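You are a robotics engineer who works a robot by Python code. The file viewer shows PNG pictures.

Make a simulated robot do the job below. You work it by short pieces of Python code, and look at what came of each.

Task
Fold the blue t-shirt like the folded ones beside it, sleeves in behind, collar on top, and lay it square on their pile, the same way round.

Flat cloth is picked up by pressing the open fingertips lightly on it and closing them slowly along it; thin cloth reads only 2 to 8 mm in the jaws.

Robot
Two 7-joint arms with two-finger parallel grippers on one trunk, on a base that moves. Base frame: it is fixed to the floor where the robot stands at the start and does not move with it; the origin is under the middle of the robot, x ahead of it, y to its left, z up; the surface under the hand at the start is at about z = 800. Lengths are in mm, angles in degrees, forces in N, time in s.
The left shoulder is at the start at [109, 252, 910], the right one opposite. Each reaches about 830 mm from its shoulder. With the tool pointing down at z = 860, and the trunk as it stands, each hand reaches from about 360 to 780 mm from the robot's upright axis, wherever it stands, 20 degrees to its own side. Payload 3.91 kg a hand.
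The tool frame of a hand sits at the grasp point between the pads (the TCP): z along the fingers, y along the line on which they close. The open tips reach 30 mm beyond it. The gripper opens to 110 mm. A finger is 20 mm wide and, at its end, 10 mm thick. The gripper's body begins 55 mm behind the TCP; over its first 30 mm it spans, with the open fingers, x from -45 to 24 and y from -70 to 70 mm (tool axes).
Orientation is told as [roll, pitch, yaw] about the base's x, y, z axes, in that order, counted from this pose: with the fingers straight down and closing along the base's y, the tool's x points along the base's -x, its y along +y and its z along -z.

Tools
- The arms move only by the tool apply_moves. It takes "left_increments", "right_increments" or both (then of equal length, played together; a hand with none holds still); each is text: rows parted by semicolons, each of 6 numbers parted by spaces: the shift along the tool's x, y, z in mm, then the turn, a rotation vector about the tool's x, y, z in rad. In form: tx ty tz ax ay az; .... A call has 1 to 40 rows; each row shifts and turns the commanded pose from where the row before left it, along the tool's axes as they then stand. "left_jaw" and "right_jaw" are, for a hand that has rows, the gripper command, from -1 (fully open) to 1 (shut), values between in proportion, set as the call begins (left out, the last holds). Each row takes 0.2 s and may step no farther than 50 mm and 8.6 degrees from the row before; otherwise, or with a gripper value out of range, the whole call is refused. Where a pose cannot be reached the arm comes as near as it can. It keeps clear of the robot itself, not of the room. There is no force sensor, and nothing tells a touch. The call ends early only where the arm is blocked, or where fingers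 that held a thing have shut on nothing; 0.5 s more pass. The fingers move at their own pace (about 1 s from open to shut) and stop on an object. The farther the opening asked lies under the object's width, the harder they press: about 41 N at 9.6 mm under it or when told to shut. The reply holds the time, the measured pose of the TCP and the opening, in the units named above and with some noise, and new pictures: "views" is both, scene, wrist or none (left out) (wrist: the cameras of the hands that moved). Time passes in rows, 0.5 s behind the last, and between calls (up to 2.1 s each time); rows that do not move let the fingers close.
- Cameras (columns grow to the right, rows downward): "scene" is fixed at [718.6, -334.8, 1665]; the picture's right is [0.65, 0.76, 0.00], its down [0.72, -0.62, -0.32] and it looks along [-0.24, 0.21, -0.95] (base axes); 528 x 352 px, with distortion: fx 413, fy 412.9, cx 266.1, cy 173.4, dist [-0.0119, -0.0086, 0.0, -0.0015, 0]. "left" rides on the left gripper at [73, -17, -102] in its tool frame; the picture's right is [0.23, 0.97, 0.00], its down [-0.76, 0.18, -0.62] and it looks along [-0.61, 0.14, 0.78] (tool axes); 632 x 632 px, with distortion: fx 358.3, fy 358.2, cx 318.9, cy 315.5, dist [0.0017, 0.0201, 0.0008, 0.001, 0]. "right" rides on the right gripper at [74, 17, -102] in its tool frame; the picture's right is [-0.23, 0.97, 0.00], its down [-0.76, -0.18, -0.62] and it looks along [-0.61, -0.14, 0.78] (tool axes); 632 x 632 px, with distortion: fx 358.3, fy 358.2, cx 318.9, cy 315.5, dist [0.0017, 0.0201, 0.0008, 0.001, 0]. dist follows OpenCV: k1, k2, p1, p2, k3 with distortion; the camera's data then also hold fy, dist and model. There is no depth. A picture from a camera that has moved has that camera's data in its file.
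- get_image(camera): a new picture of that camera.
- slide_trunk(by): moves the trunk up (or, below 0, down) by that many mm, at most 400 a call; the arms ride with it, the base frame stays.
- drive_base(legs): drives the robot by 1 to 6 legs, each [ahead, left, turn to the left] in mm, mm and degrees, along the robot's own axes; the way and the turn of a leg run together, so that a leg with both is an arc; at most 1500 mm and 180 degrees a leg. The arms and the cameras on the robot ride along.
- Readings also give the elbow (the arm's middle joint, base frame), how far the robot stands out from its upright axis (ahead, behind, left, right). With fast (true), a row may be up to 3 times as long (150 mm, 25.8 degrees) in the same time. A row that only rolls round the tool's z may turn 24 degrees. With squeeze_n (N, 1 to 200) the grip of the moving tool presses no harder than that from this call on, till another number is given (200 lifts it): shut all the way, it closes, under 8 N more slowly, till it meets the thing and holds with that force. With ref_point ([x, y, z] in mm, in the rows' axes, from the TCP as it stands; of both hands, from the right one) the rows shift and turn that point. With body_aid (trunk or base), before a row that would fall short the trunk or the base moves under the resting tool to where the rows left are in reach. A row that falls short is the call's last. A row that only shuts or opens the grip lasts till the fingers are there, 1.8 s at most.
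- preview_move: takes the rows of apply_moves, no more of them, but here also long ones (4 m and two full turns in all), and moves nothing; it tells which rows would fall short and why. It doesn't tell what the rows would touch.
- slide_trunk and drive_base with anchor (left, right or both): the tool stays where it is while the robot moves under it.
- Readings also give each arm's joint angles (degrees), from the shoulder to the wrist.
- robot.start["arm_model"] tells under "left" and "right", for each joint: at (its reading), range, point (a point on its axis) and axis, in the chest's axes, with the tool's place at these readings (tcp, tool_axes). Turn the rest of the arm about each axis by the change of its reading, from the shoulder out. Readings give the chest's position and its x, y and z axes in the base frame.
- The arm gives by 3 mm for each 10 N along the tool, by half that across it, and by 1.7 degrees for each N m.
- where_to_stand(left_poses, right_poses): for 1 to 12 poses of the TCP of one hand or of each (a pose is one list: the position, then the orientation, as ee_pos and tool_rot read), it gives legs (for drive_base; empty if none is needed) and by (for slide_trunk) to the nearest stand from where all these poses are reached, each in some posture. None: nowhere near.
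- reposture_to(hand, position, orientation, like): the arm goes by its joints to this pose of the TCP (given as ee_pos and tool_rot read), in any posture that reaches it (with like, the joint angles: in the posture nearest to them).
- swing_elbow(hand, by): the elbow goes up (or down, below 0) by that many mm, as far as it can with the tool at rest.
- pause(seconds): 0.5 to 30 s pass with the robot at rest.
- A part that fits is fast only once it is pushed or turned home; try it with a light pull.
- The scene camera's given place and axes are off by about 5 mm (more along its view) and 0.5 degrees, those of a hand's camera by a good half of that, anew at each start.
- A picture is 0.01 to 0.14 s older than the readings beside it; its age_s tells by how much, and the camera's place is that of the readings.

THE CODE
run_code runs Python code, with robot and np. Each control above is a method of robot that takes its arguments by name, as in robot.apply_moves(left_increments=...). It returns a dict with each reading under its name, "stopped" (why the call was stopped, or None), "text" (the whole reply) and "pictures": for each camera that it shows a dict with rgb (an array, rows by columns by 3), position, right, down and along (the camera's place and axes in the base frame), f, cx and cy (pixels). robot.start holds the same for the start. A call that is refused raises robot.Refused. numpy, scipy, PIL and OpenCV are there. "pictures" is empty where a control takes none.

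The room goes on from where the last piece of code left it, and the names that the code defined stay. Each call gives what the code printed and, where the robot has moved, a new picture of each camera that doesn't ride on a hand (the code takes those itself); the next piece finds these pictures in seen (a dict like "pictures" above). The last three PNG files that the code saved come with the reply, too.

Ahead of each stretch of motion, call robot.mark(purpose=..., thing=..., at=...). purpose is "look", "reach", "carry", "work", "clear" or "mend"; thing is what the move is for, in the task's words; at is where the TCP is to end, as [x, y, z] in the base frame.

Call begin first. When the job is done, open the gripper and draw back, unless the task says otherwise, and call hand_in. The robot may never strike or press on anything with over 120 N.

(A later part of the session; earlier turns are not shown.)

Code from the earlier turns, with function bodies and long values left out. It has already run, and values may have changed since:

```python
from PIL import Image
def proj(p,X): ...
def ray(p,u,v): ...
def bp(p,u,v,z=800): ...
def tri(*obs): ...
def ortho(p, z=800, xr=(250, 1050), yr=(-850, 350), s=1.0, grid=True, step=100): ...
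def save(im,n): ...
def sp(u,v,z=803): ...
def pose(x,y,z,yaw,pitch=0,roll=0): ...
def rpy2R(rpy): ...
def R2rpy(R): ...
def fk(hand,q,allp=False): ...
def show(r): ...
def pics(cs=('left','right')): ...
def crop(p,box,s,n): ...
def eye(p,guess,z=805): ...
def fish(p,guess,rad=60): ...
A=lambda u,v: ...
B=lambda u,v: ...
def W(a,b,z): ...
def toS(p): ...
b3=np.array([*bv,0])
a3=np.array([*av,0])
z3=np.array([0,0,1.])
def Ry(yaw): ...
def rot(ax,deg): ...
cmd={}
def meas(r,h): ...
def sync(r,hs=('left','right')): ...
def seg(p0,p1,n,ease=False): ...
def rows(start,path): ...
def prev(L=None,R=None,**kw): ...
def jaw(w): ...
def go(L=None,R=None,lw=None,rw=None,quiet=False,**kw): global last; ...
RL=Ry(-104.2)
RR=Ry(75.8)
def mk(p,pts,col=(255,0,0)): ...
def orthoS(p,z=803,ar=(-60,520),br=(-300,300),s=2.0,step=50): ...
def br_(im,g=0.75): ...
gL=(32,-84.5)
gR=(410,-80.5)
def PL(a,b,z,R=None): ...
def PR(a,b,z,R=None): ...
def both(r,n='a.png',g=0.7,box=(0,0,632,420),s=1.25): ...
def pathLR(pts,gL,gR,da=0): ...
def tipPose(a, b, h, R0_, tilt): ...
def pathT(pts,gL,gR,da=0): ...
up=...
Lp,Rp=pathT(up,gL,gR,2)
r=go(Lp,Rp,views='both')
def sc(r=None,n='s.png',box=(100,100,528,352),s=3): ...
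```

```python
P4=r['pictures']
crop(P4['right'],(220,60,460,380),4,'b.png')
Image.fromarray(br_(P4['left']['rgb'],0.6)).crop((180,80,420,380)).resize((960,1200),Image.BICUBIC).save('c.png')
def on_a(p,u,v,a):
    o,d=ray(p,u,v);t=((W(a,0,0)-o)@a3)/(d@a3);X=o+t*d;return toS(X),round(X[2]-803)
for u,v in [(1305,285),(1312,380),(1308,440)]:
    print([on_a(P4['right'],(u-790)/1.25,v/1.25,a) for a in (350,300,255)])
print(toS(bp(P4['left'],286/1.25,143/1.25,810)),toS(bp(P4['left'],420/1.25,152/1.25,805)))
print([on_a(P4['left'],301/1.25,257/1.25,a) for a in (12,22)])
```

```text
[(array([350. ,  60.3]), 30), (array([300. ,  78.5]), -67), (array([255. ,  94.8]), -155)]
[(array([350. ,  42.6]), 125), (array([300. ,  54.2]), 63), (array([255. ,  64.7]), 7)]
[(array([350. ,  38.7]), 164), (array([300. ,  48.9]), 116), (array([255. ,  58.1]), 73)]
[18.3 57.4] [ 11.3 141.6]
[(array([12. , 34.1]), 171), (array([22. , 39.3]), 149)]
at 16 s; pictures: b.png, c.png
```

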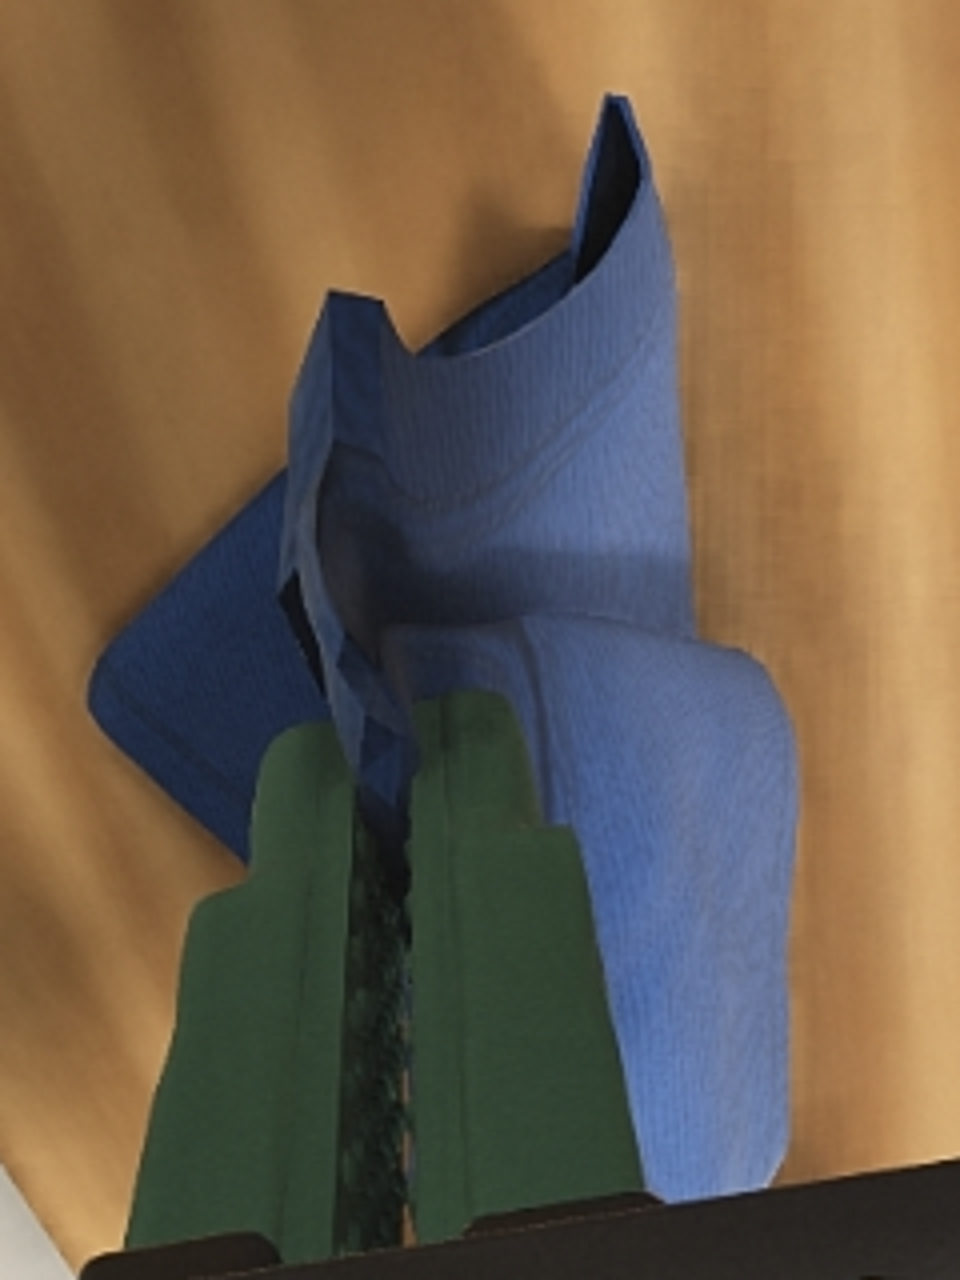

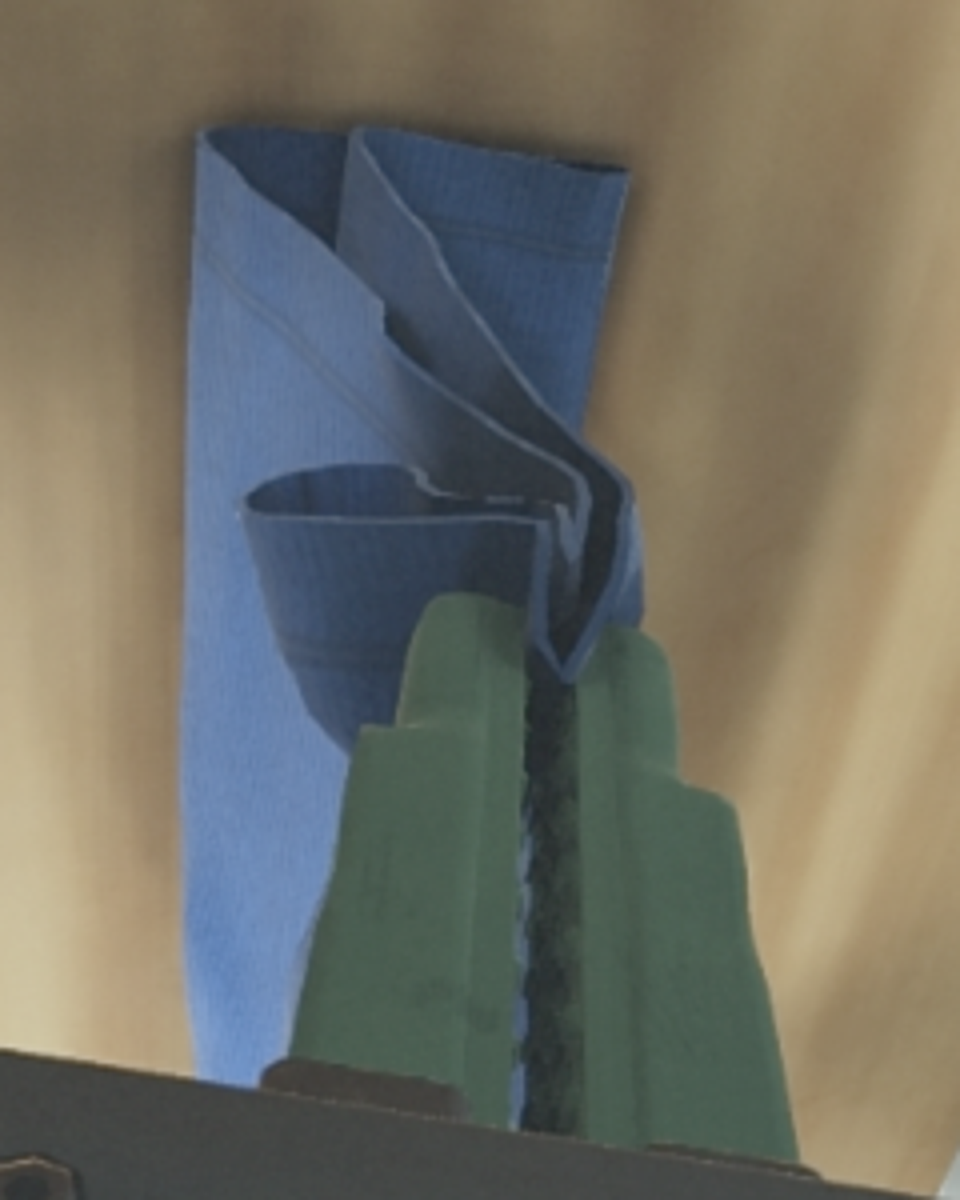

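```python
d1=[(146,165,26),(136,156,32),(122,145,37),(104,132,41),(84,118,44),(63,103,45),(42,88,45),(24,74,45)]
d2=[(8,60,45),(-6,48,43),(-18,37,39),(-28,26,33),(-35,16,26),(-39,9,20),(-40,6,15)]
Lp,Rp=pathT(d1+d2,gL,gR,2);prev(Lp,Rp);
```

```text
left hand would fall short: row 8, 9, 10 (row 8: joint 4 at its end (1 is at the shoulder); short by 22.0 mm and 0.0 degrees; another posture of the arm reaches the last pose; with body_aid the robot looks for a place from which the rows are in reach)
right hand would fall short: row 8, 9, 10 (row 8: joint 4 at its end (1 is at the shoulder); short by 21.0 mm and 0.0 degrees; another posture of the arm reaches the last pose; with body_aid the robot looks for a place from which the rows are in reach)
at 17 s; pictures: scene
```

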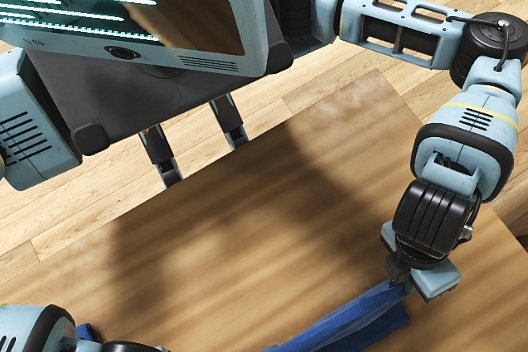

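```python
Lp,Rp=pathT(d1[:6],gL,gR,2)
robot.mark(purpose='work',thing='blue t-shirt',at=W(410,-120,840).round().tolist())
r=go(Lp,Rp,views='both')
both(r,'a.png');sc(r);
```

```text
left [ 728.2 -115.3  929.8] err [ 0.2 -0.7 -0.4] rot [44.9, -0.3, -104.2] w 3.3 q [127.6, 51.7, -91.4, 139.8, 48.6, -87.7, -0.8] elb [633.1, 224.9, 1067.3]
right [ 639.4 -484.4  930.2] err [ 0.8 -0.5 -0. ] rot [-44.8, 0.1, 75.8] w 3.6 q [-20.5, 135.2, 53.7, 139.3, 52.2, -69.3, 13.9] elb [386.0, -707.0, 1186.1]
at 19 s; pictures: scene, a.png, s.png
```

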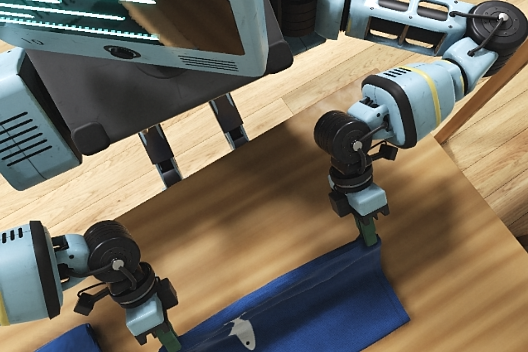

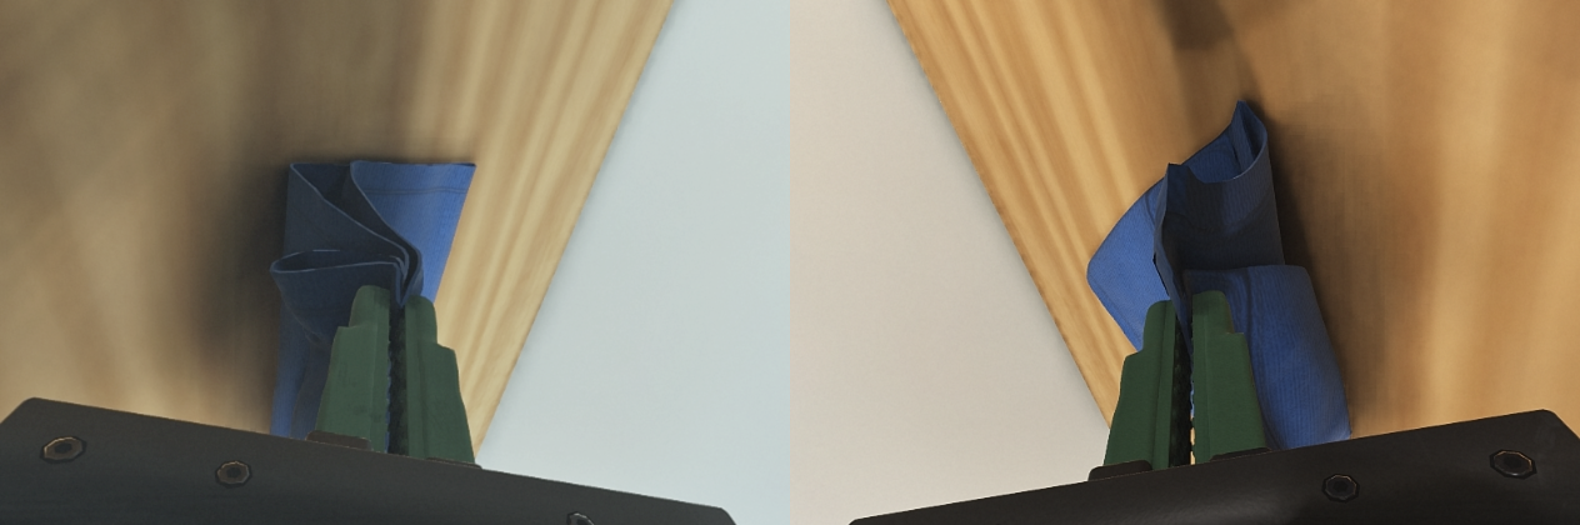

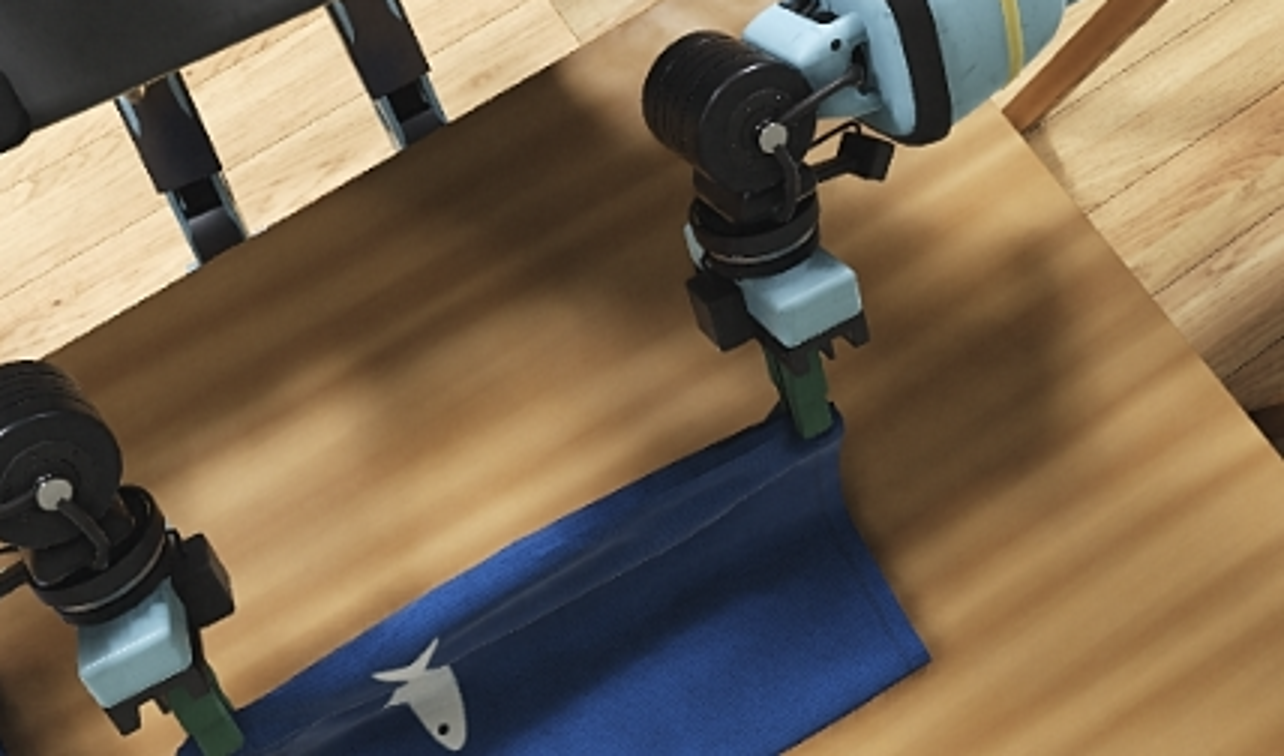

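```python
P5=r['pictures']
crop(P5['right'],(220,60,480,380),4,'b.png')
Image.fromarray(br_(P5['left']['rgb'],0.55)).crop((180,80,420,380)).resize((960,1200),Image.BICUBIC).save('c.png')
print('tips',gL[1]+63,106)
print([on_a(P5['left'],271/1.25,266/1.25,a) for a in (12,17,22,27)])
print([on_a(P5['left'],274/1.25,435/1.25,a) for a in (100,150,200,260)])
print(toS(bp(P5['left'],290/1.25,165/1.25,808)),toS(bp(P5['left'],475/1.25,165/1.25,805)))
for u,v in [(1308,268),(1335,340),(1352,428)]:
    print([on_a(P5['right'],(u-790)/1.25,v/1.25,a) for a in (400,375,350,300,255)])
```

```text
tips -21.5 106
[(array([ 12. , -62.3]), 92), (array([ 17. , -56.3]), 83), (array([ 22. , -50.3]), 74), (array([ 27. , -44.3]), 65)]
[(array([100. , -43.7]), 74), (array([150. , -14.5]), 34), (array([200. ,  14.7]), -5), (array([260. ,  49.7]), -53)]
[13.6  2.8] [ 11.7 148.3]
[(array([400. , -17.5]), 39), (array([375. ,  13.2]), -5), (array([350.,  44.]), -50), (array([300. , 105.4]), -138), (array([255. , 160.7]), -217)]
[(array([400. , -54.8]), 80), (array([375. , -35.1]), 49), (array([350. , -15.4]), 17), (array([300.,  24.]), -47), (array([255. ,  59.5]), -104)]
[(array([400. , -78.8]), 113), (array([375. , -66.3]), 91), (array([350. , -53.7]), 68), (array([300. , -28.5]), 24), (array([255. ,  -5.8]), -16)]
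at 19 s; pictures: b.png, c.png
```

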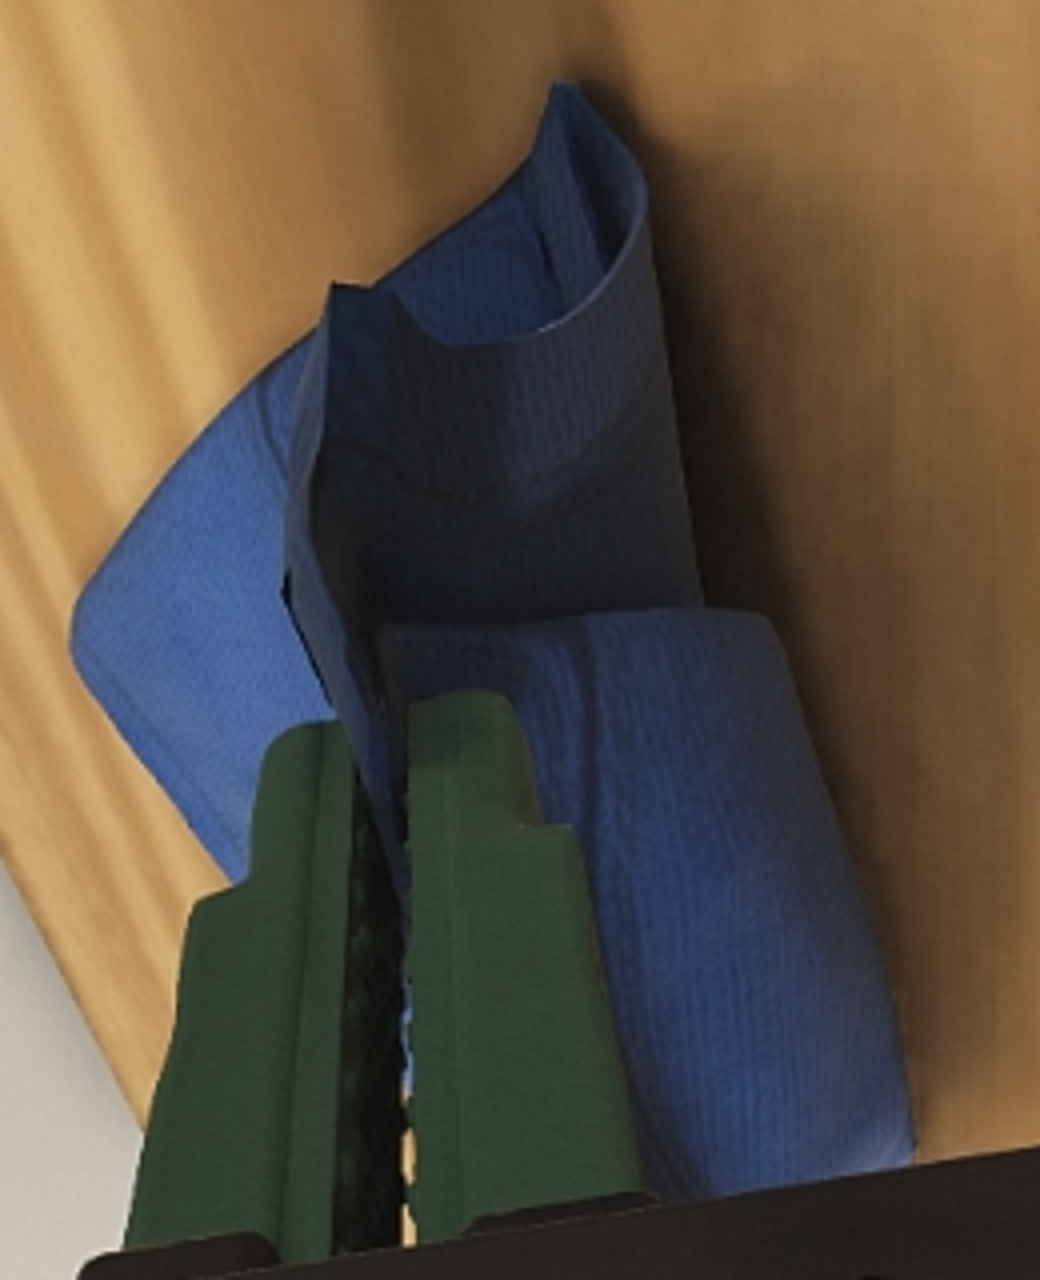

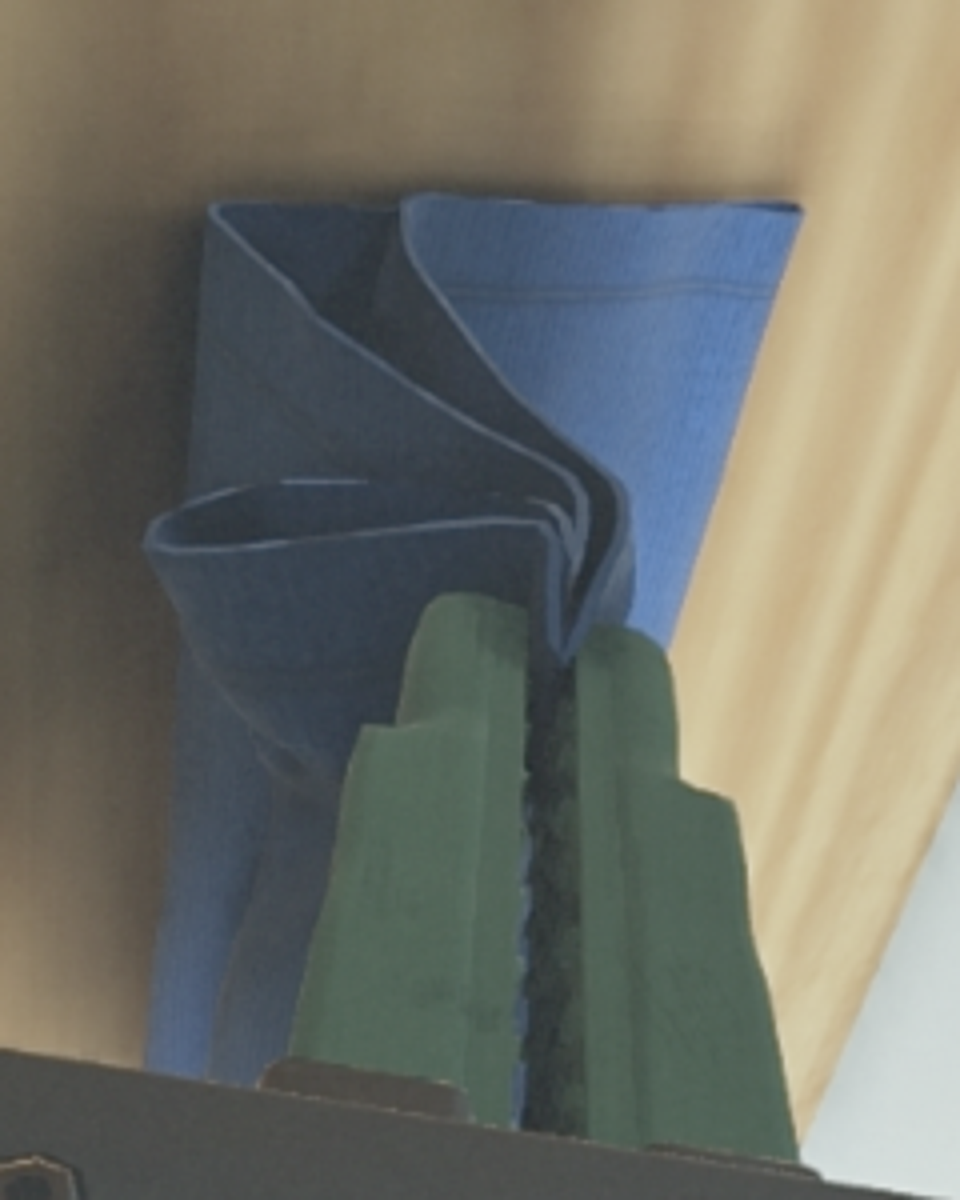

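```python
u2=[(60,118,44),(55,145,41),(48,178,38),(40,212,35),(32,246,32),(25,278,29),(19,306,27),(14,328,25),(11,342,25),(10,347,25)]
f1=[(14,335,25),(28,319,26),(46,302,28),(65,284,30),(84,266,32),(102,248,34),(122,232,36),(144,217,38),(164,200,40),(180,182,42),(192,165,44),(197,153,45)]
f2=[(190,147,45),(170,132,48),(148,112,53),(126,90,58),(106,70,63),(88,53,65),(72,42,62),(58,32,56),(48,22,48),(44,14,40)]
Lp,Rp=pathT(u2+f1+f2,gL,gR,2);r=prev(Lp,Rp)
```

```text
every row is in reach
at 19 s; pictures: scene
```

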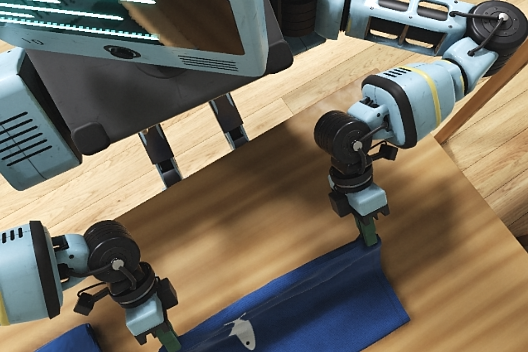

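```python
Lp,Rp=pathT(u2,gL,gR,2)
robot.mark(purpose='work',thing='blue t-shirt',at=Rp[-1][0].round().tolist())
r=go(Lp,Rp,views='both');P6=r['pictures']
both(r,'a.png');sc(r);
```

```text
left [ 685.3 -104.2 1180.4] err [ 0.4 -0.5  0.2] rot [25.1, -0.1, -104.3] w 3.3 q [155.9, 41.7, -71.7, 110.1, 104.2, -109.5, -18.4] elb [613.0, 186.0, 1202.9]
right [ 595.6 -473.7 1180. ] err [ 0.1 -0.7 -0.2] rot [-25.2, 0.0, 76.0] w 3.6 q [3.8, 137.7, 72.7, 110.0, 116.8, -88.8, -26.6] elb [313.9, -674.1, 1277.0]
at 22 s; pictures: scene, a.png, s.png
```

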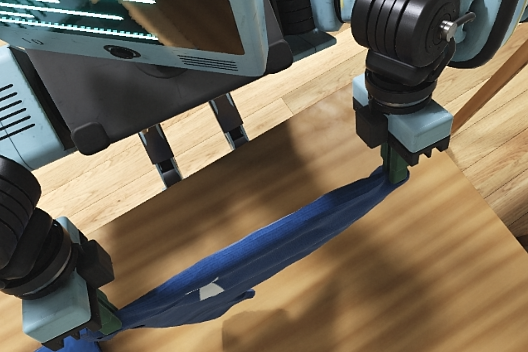

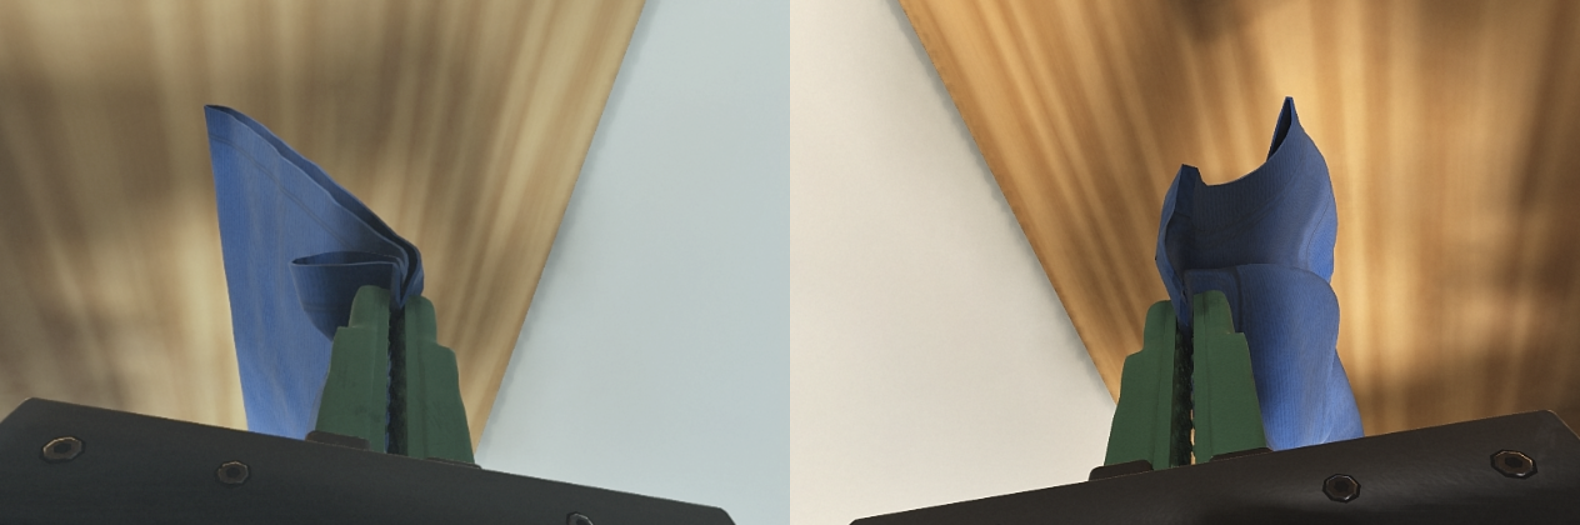

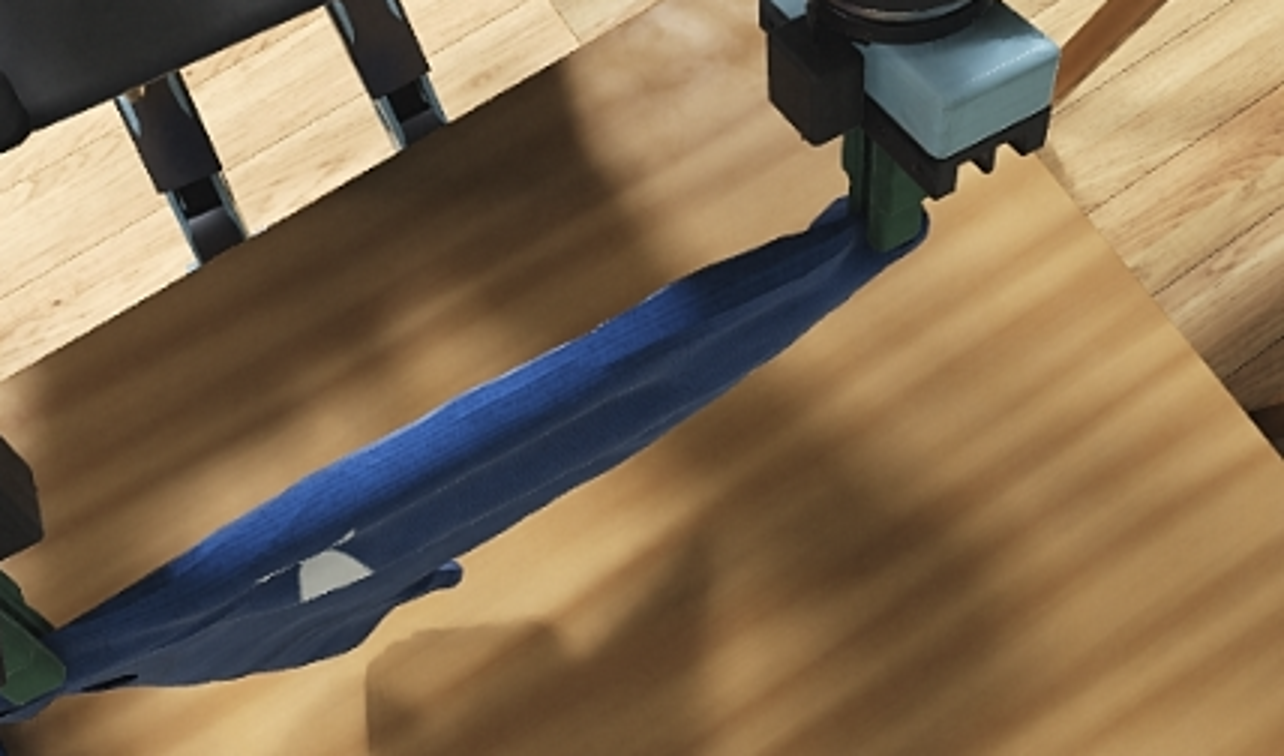

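```python
Sp=P6['scene']
def scp(u,v): return 100+(u+.5)/3-.5,100+(v+.5)/3-.5
print('tips b',gL[1]+10,'h',350)
print('sleeve corner',[(toS(bp(Sp,*scp(460,572),z)),z-803) for z in (820,850,880,910)])
print('sleeve edge',[(toS(bp(Sp,*scp(350,652),z)),z-803) for z in (820,850,880,910)])
print('sleeve edge',[(toS(bp(Sp,*scp(220,683),z)),z-803) for z in (850,910,970,1030)])
print('hem corner',[on_a(P6['left'],206/1.25,106/1.25,a) for a in (5,10,15,20,25)])
print('side seam',[on_a(P6['left'],247/1.25,428/1.25,a) for a in (200,230,260)])
print('fish',[(toS(bp(Sp,*scp(353,532),z)),z-803) for z in (1100,1130,1160)])
print('ridge',[(toS(bp(Sp,*scp(450,405),z)),z-803) for z in (1060,1100,1130,1160)])
print('ridge2',[(toS(bp(Sp,*scp(490,460),z)),z-803) for z in (1060,1100,1130,1160)])
print('fingerL',[(toS(bp(Sp,*scp(895,245),z)),z-803) for z in (1150,1160)], 'fingerR',[(toS(bp(Sp,*scp(35,698),z)),z-803) for z in (1150,1160)])
im=br_(Sp['rgb'],0.7);Image.fromarray(im).crop((80,150,420,352)).resize((1700,1010),Image.BICUBIC).save('a.png')
```

```text
tips b -74.5 h 350
sleeve corner [(array([251. , -47.1]), 17), (array([250.8, -45.4]), 47), (array([250.7, -43.6]), 77), (array([250.5, -41.9]), 107)]
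sleeve edge [(array([336.2, -34. ]), 17), (array([333. , -32.7]), 47), (array([329.9, -31.4]), 77), (array([326.7, -30.1]), 107)]
sleeve edge [(array([412.4, -52. ]), 47), (array([400.2, -48. ]), 107), (array([388., -44.]), 167), (array([375.8, -40. ]), 227)]
hem corner [(array([   5. , -113.5]), 199), (array([  10. , -110.1]), 171), (array([  15. , -106.7]), 143), (array([  20. , -103.3]), 114), (array([ 25. , -99.8]), 86)]
side seam [(array([200. , -95.4]), 222), (array([230. , -89.2]), 192), (array([260., -83.]), 162)]
fish [(array([284.6, -67.4]), 297), (array([282.6, -63.7]), 327), (array([280.6, -60. ]), 357)]
ridge [(array([ 219.6, -106.5]), 257), (array([221.4, -99.3]), 297), (array([222.7, -93.9]), 327), (array([224.1, -88.5]), 357)]
ridge2 [(array([213.9, -73.7]), 257), (array([216.1, -68.7]), 297), (array([217.7, -64.9]), 327), (array([219.4, -61.1]), 357)]
fingerL [(array([ 19.1, -66.5]), 347), (array([ 23.6, -65.2]), 357)] fingerR [(array([418.1, -59. ]), 347), (array([414.7, -57.8]), 357)]
at 22 s; pictures: a.png
```

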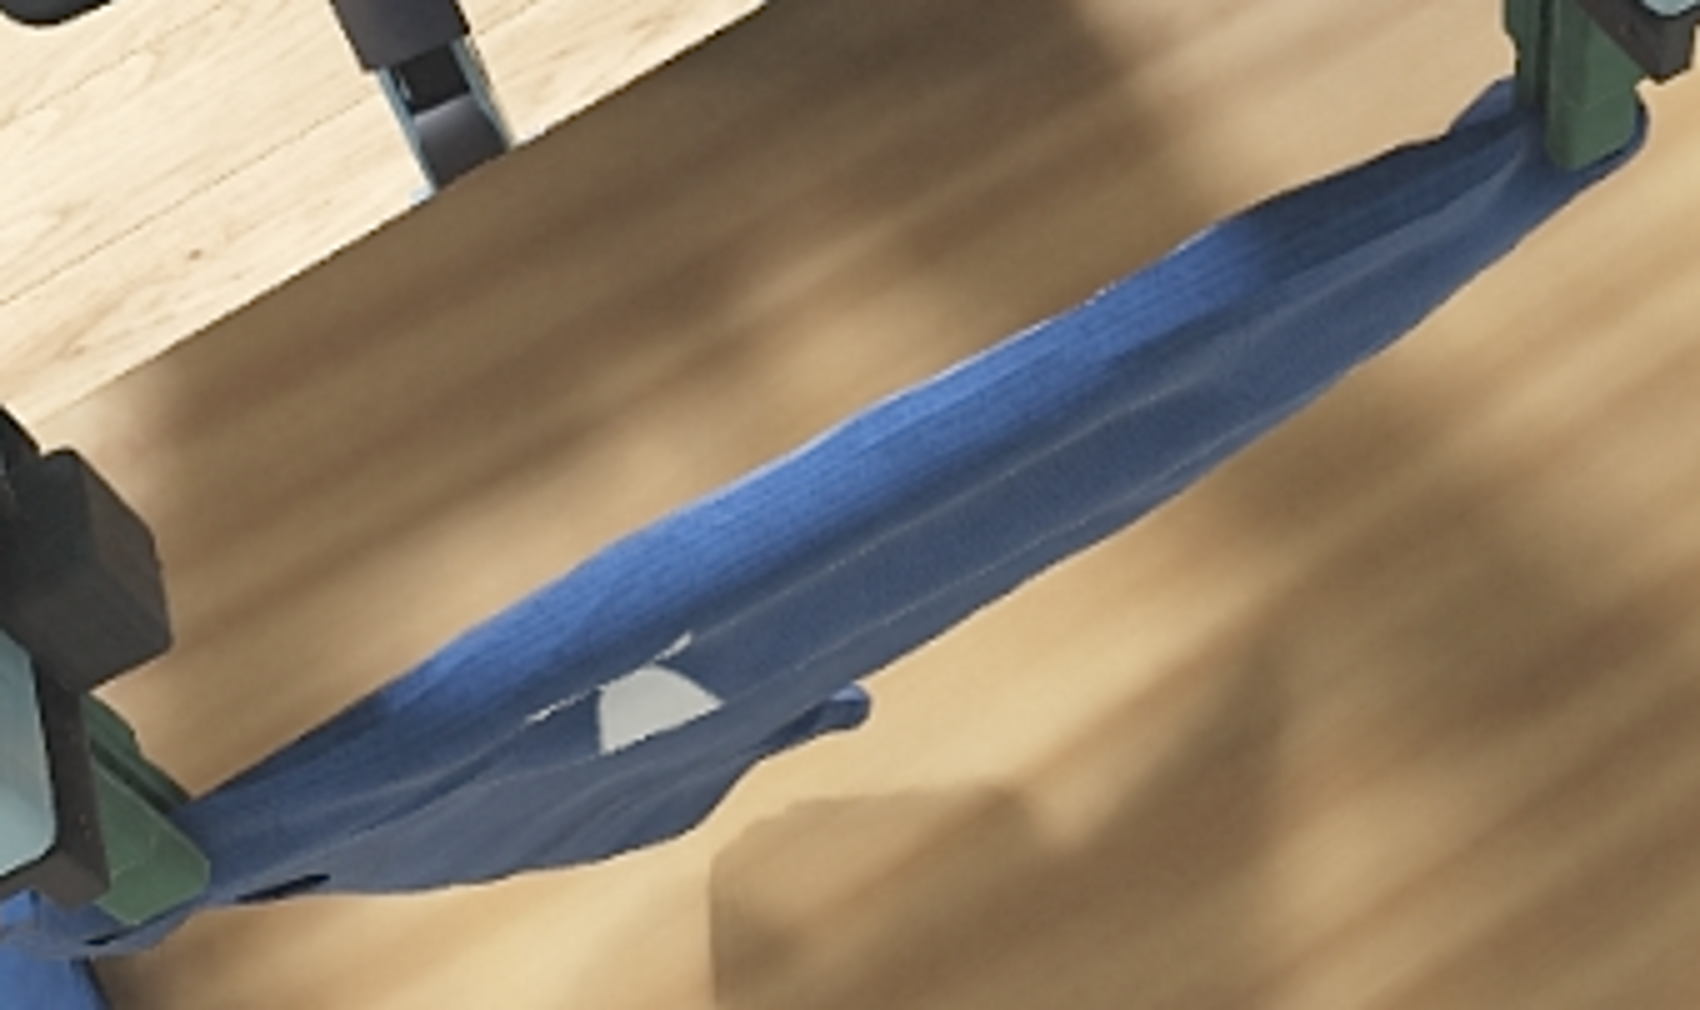

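```python
Pq=pics(('scene','left','right'));Sp=Pq['scene']
im=br_(Sp['rgb'],0.7);Image.fromarray(im).crop((80,150,420,352)).resize((1360,808),Image.BICUBIC).save('s.png')
both({'pictures':Pq},'a.png')
f1=[(14,335,25),(26,321,26),(46,308,28),(70,294,31),(94,279,34),(118,263,37),(141,247,40),(163,231,43),(184,214,46),(203,197,48),(218,180,50),(228,165,52),(232,153,53)]
f2=[(225,147,54),(205,132,56),(183,112,58),(161,90,61),(141,70,64),(123,53,65),(107,42,62),(93,32,56),(83,22,48),(79,14,40)]
Lp,Rp=pathT(f1+f2,gL,gR,2);r=prev(Lp,Rp)
```

```text
every row is in reach
at 22 s; pictures: scene, s.png, a.png
```

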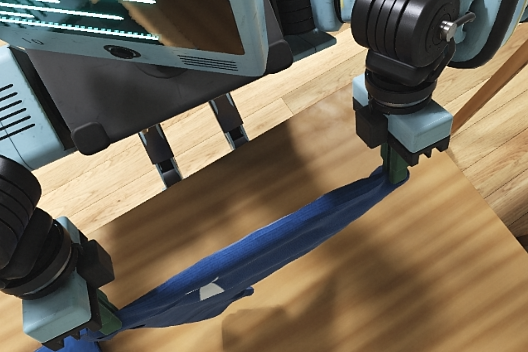

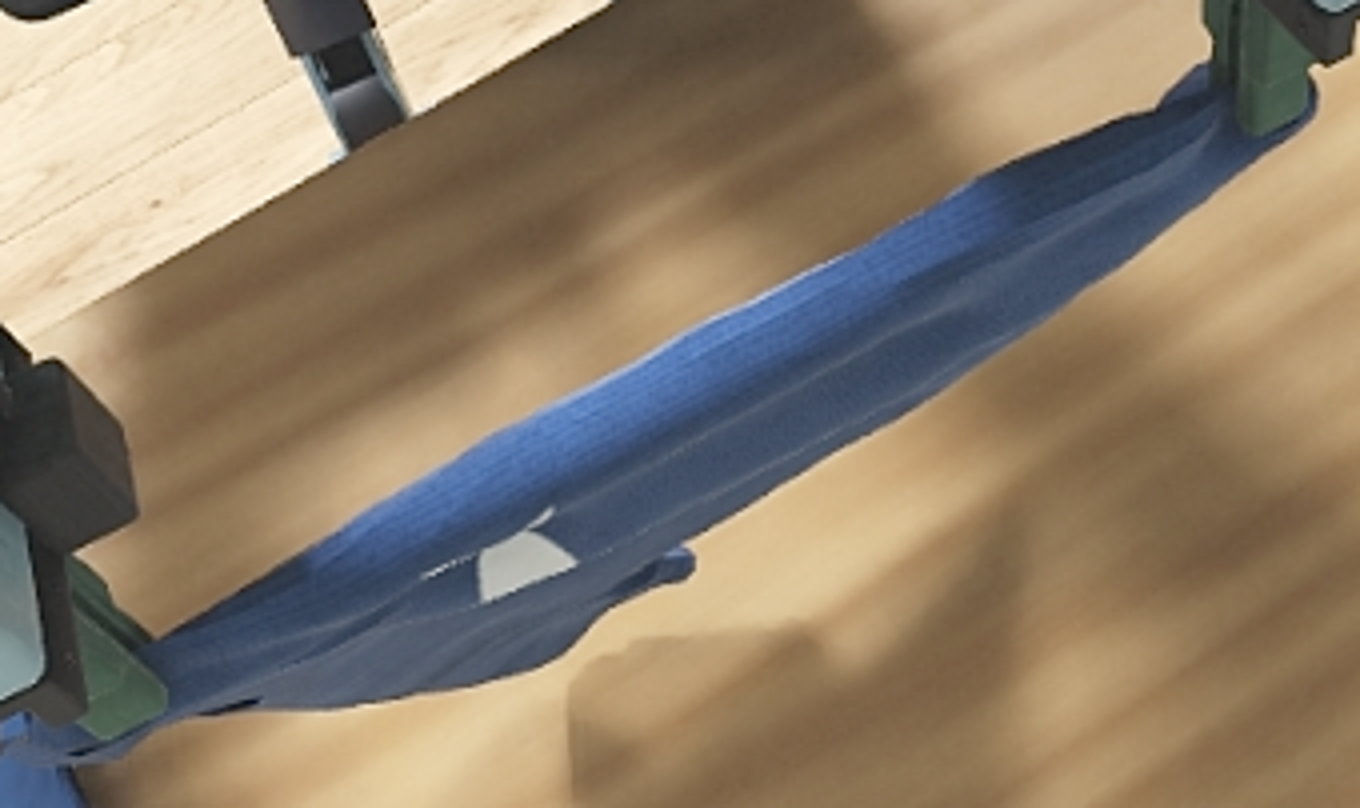

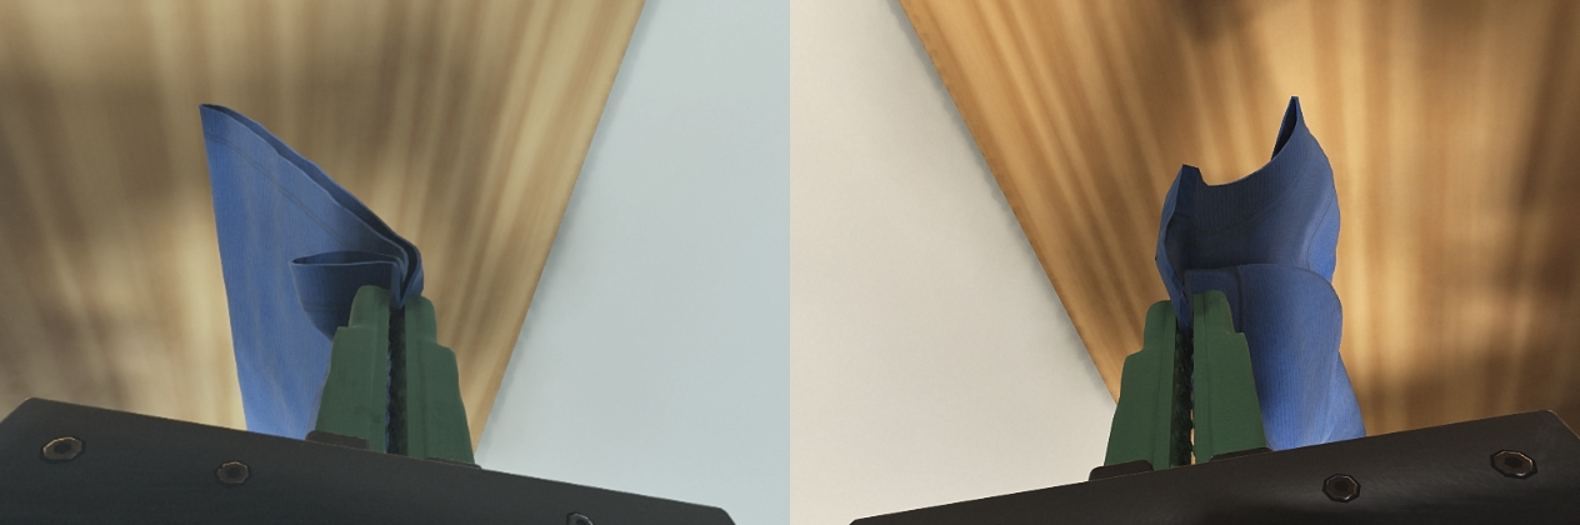

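```python
Lp,Rp=pathT(f1[:9],gL,gR,2)
robot.mark(purpose='work',thing='blue t-shirt',at=W(410,130,985).round().tolist())
r=go(Lp,Rp,views='both');P7=r['pictures']
both(r,'a.png');sc(r);
```

```text
left [ 844.8 -144.7 1040.8] err [-0.1 -0.5 -0. ] rot [45.7, -0.1, -104.1] w 3.3 q [136.8, 43.5, -85.3, 110.9, 62.3, -82.1, -21.6] elb [648.0, 184.0, 1115.0]
right [ 755.4 -513.9 1040.9] err [-0.2 -0.4  0.1] rot [-45.8, 0.1, 75.9] w 3.6 q [-15.0, 141.2, 58.7, 110.6, 73.7, -60.2, -12.9] elb [392.9, -679.2, 1222.9]
at 25 s; pictures: scene, a.png, s.png
```

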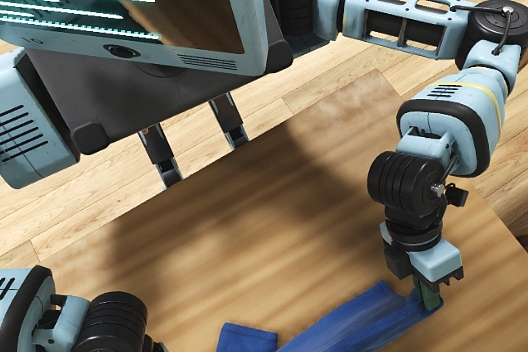

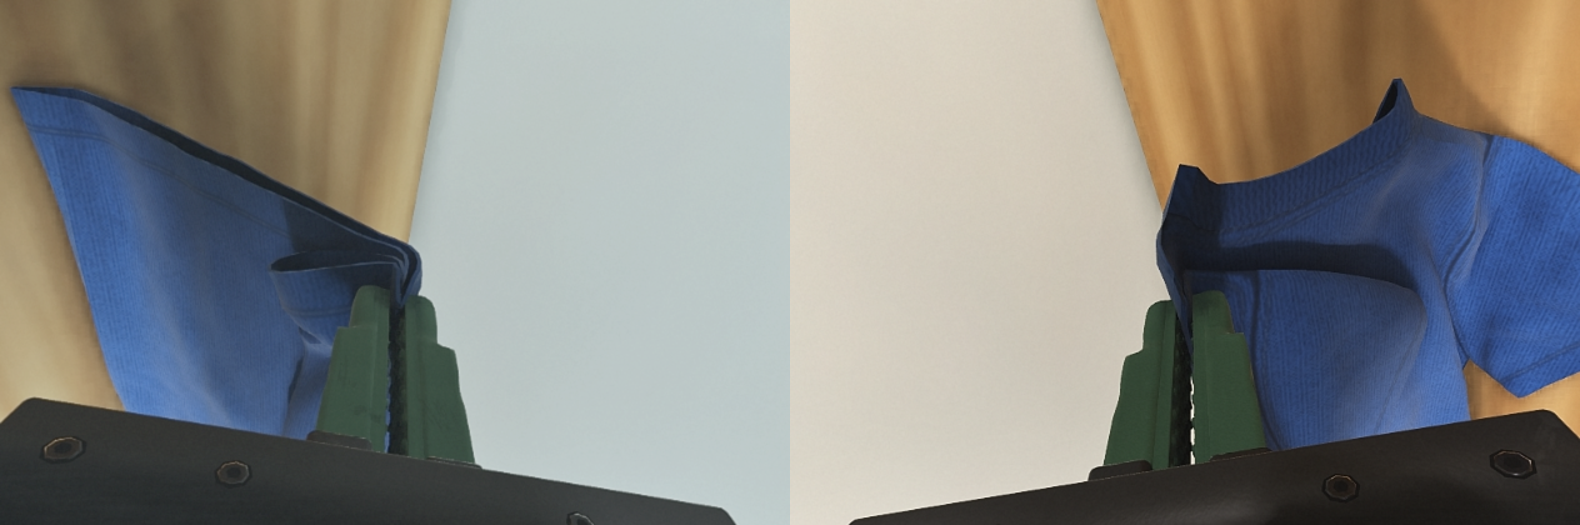

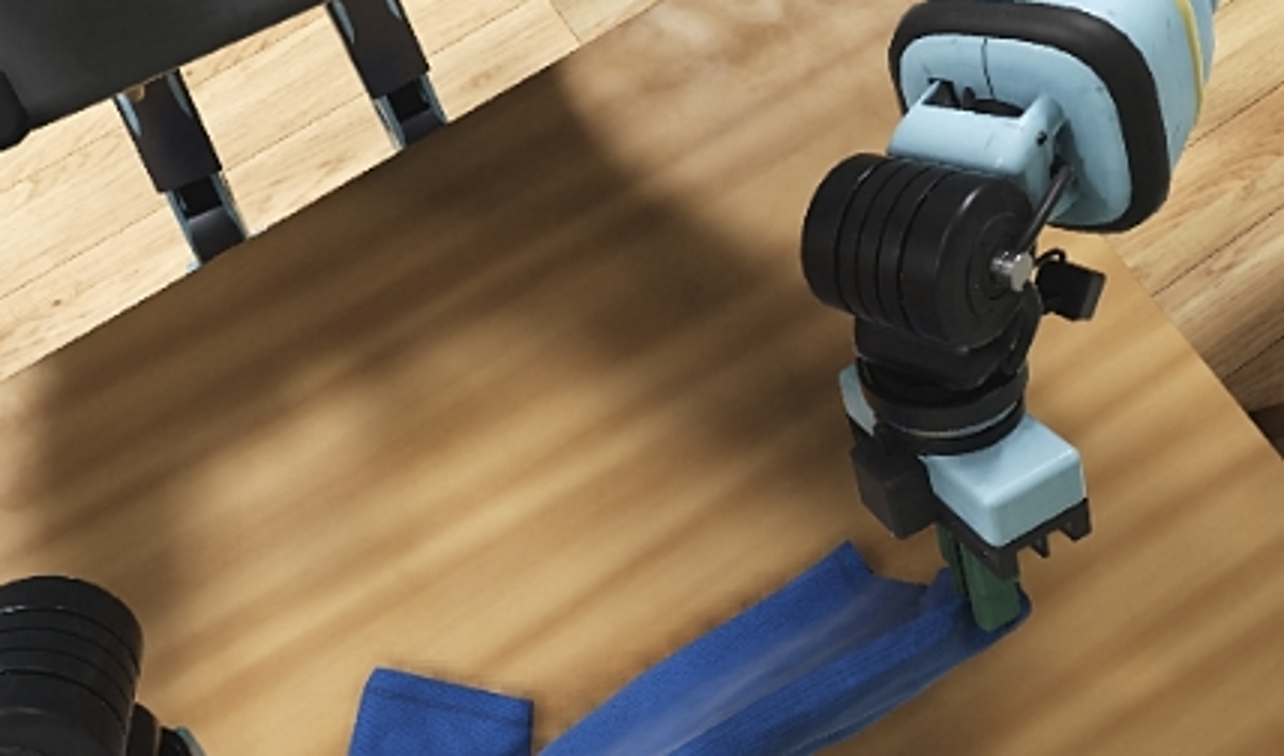

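```python
Sp=P7['scene']
def ss(u,v,z=807,p=None): return toS(bp(p or Sp,*scp(u,v),z))
print('tips b',gL[1]+184,'h',214)
print('hem corner',ss(848,540),'seam',ss(700,633),ss(620,688),ss(540,750),'sleeve',ss(376,668),ss(532,701))
print('left cam corner',toS(bp(P7['left'],11/1.25,88/1.25,807)),toS(bp(P7['left'],125/1.25,410/1.25,807)))
print('right cam',[toS(bp(P7['right'],(u-790)/1.25,v/1.25,807)) for u,v in[(1492,135),(1468,360),(1520,397),(1469,418)]])
print('orig at 807',toS(sp(998,557,807)),toS(sp(1253,1000,807)),toS(sp(665,720,807)),toS(sp(508,652,807)),toS(sp(663,666,807)),toS(sp(472,1013,807)))
```

```text
tips b 99.5 h 214
hem corner [ 8.1 50.7] seam [126.7  57.8] [189.9  64.2] [253.4  74.1] sleeve [326.5 -18. ] [244.6  45.6]
left cam corner [19.4 54.8] [225.2  73.7]
right cam [array([408.3,  90.2]), array([265.7,  80.5]), array([246.3,  45.8]), array([213.5,  72.5])]
orig at 807 [   0.6 -168.6] [ -0.  168.1] [ 265.4 -168.8] [ 344.6 -262.1] [ 250.9 -204.1] [455.8 -51.8]
at 25 s; pictures: none, as the robot has not moved
```

```python
f1b=[(198,211,48),(216,204,50),(232,192,52),(246,177,54),(255,163,55),(258,155,56)]
f2=[(250,147,57),(230,132,58),(208,112,60),(186,90,62),(166,70,64),(148,53,65),(132,42,62),(118,32,56),(108,22,48),(104,14,40)]
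Lp,Rp=pathT(f1b+f2,gL,gR,2);pv=prev(Lp,Rp)
if 'every row is in reach' in pv['text']:
    r=go(Lp[:6],Rp[:6],views='both');P8=r['pictures']
    both(r,'a.png',box=(0,0,632,420));Sp=sc(r)
    save(orthoS(Sp,z=807,ar=(-40,480),br=(-100,200)),'b.png')
```

```text
every row is in reach
left [ 913.6 -162.3  977.1] err [ 0.1 -0.8 -0.7] rot [55.9, 0.1, -104.3] w 3.3 q [127.6, 40.8, -90.1, 103.5, 42.1, -68.7, -18.1] elb [662.0, 168.1, 1071.0]
right [ 824.7 -531.1  977.7] err [ 0.6 -0.2 -0.1] rot [-56.1, 0.0, 75.7] w 3.6 q [-32.5, 142.5, 63.3, 103.1, 48.0, -56.5, -4.6] elb [439.9, -683.0, 1153.1]
at 29 s; pictures: scene, a.png, s.png, b.png
```

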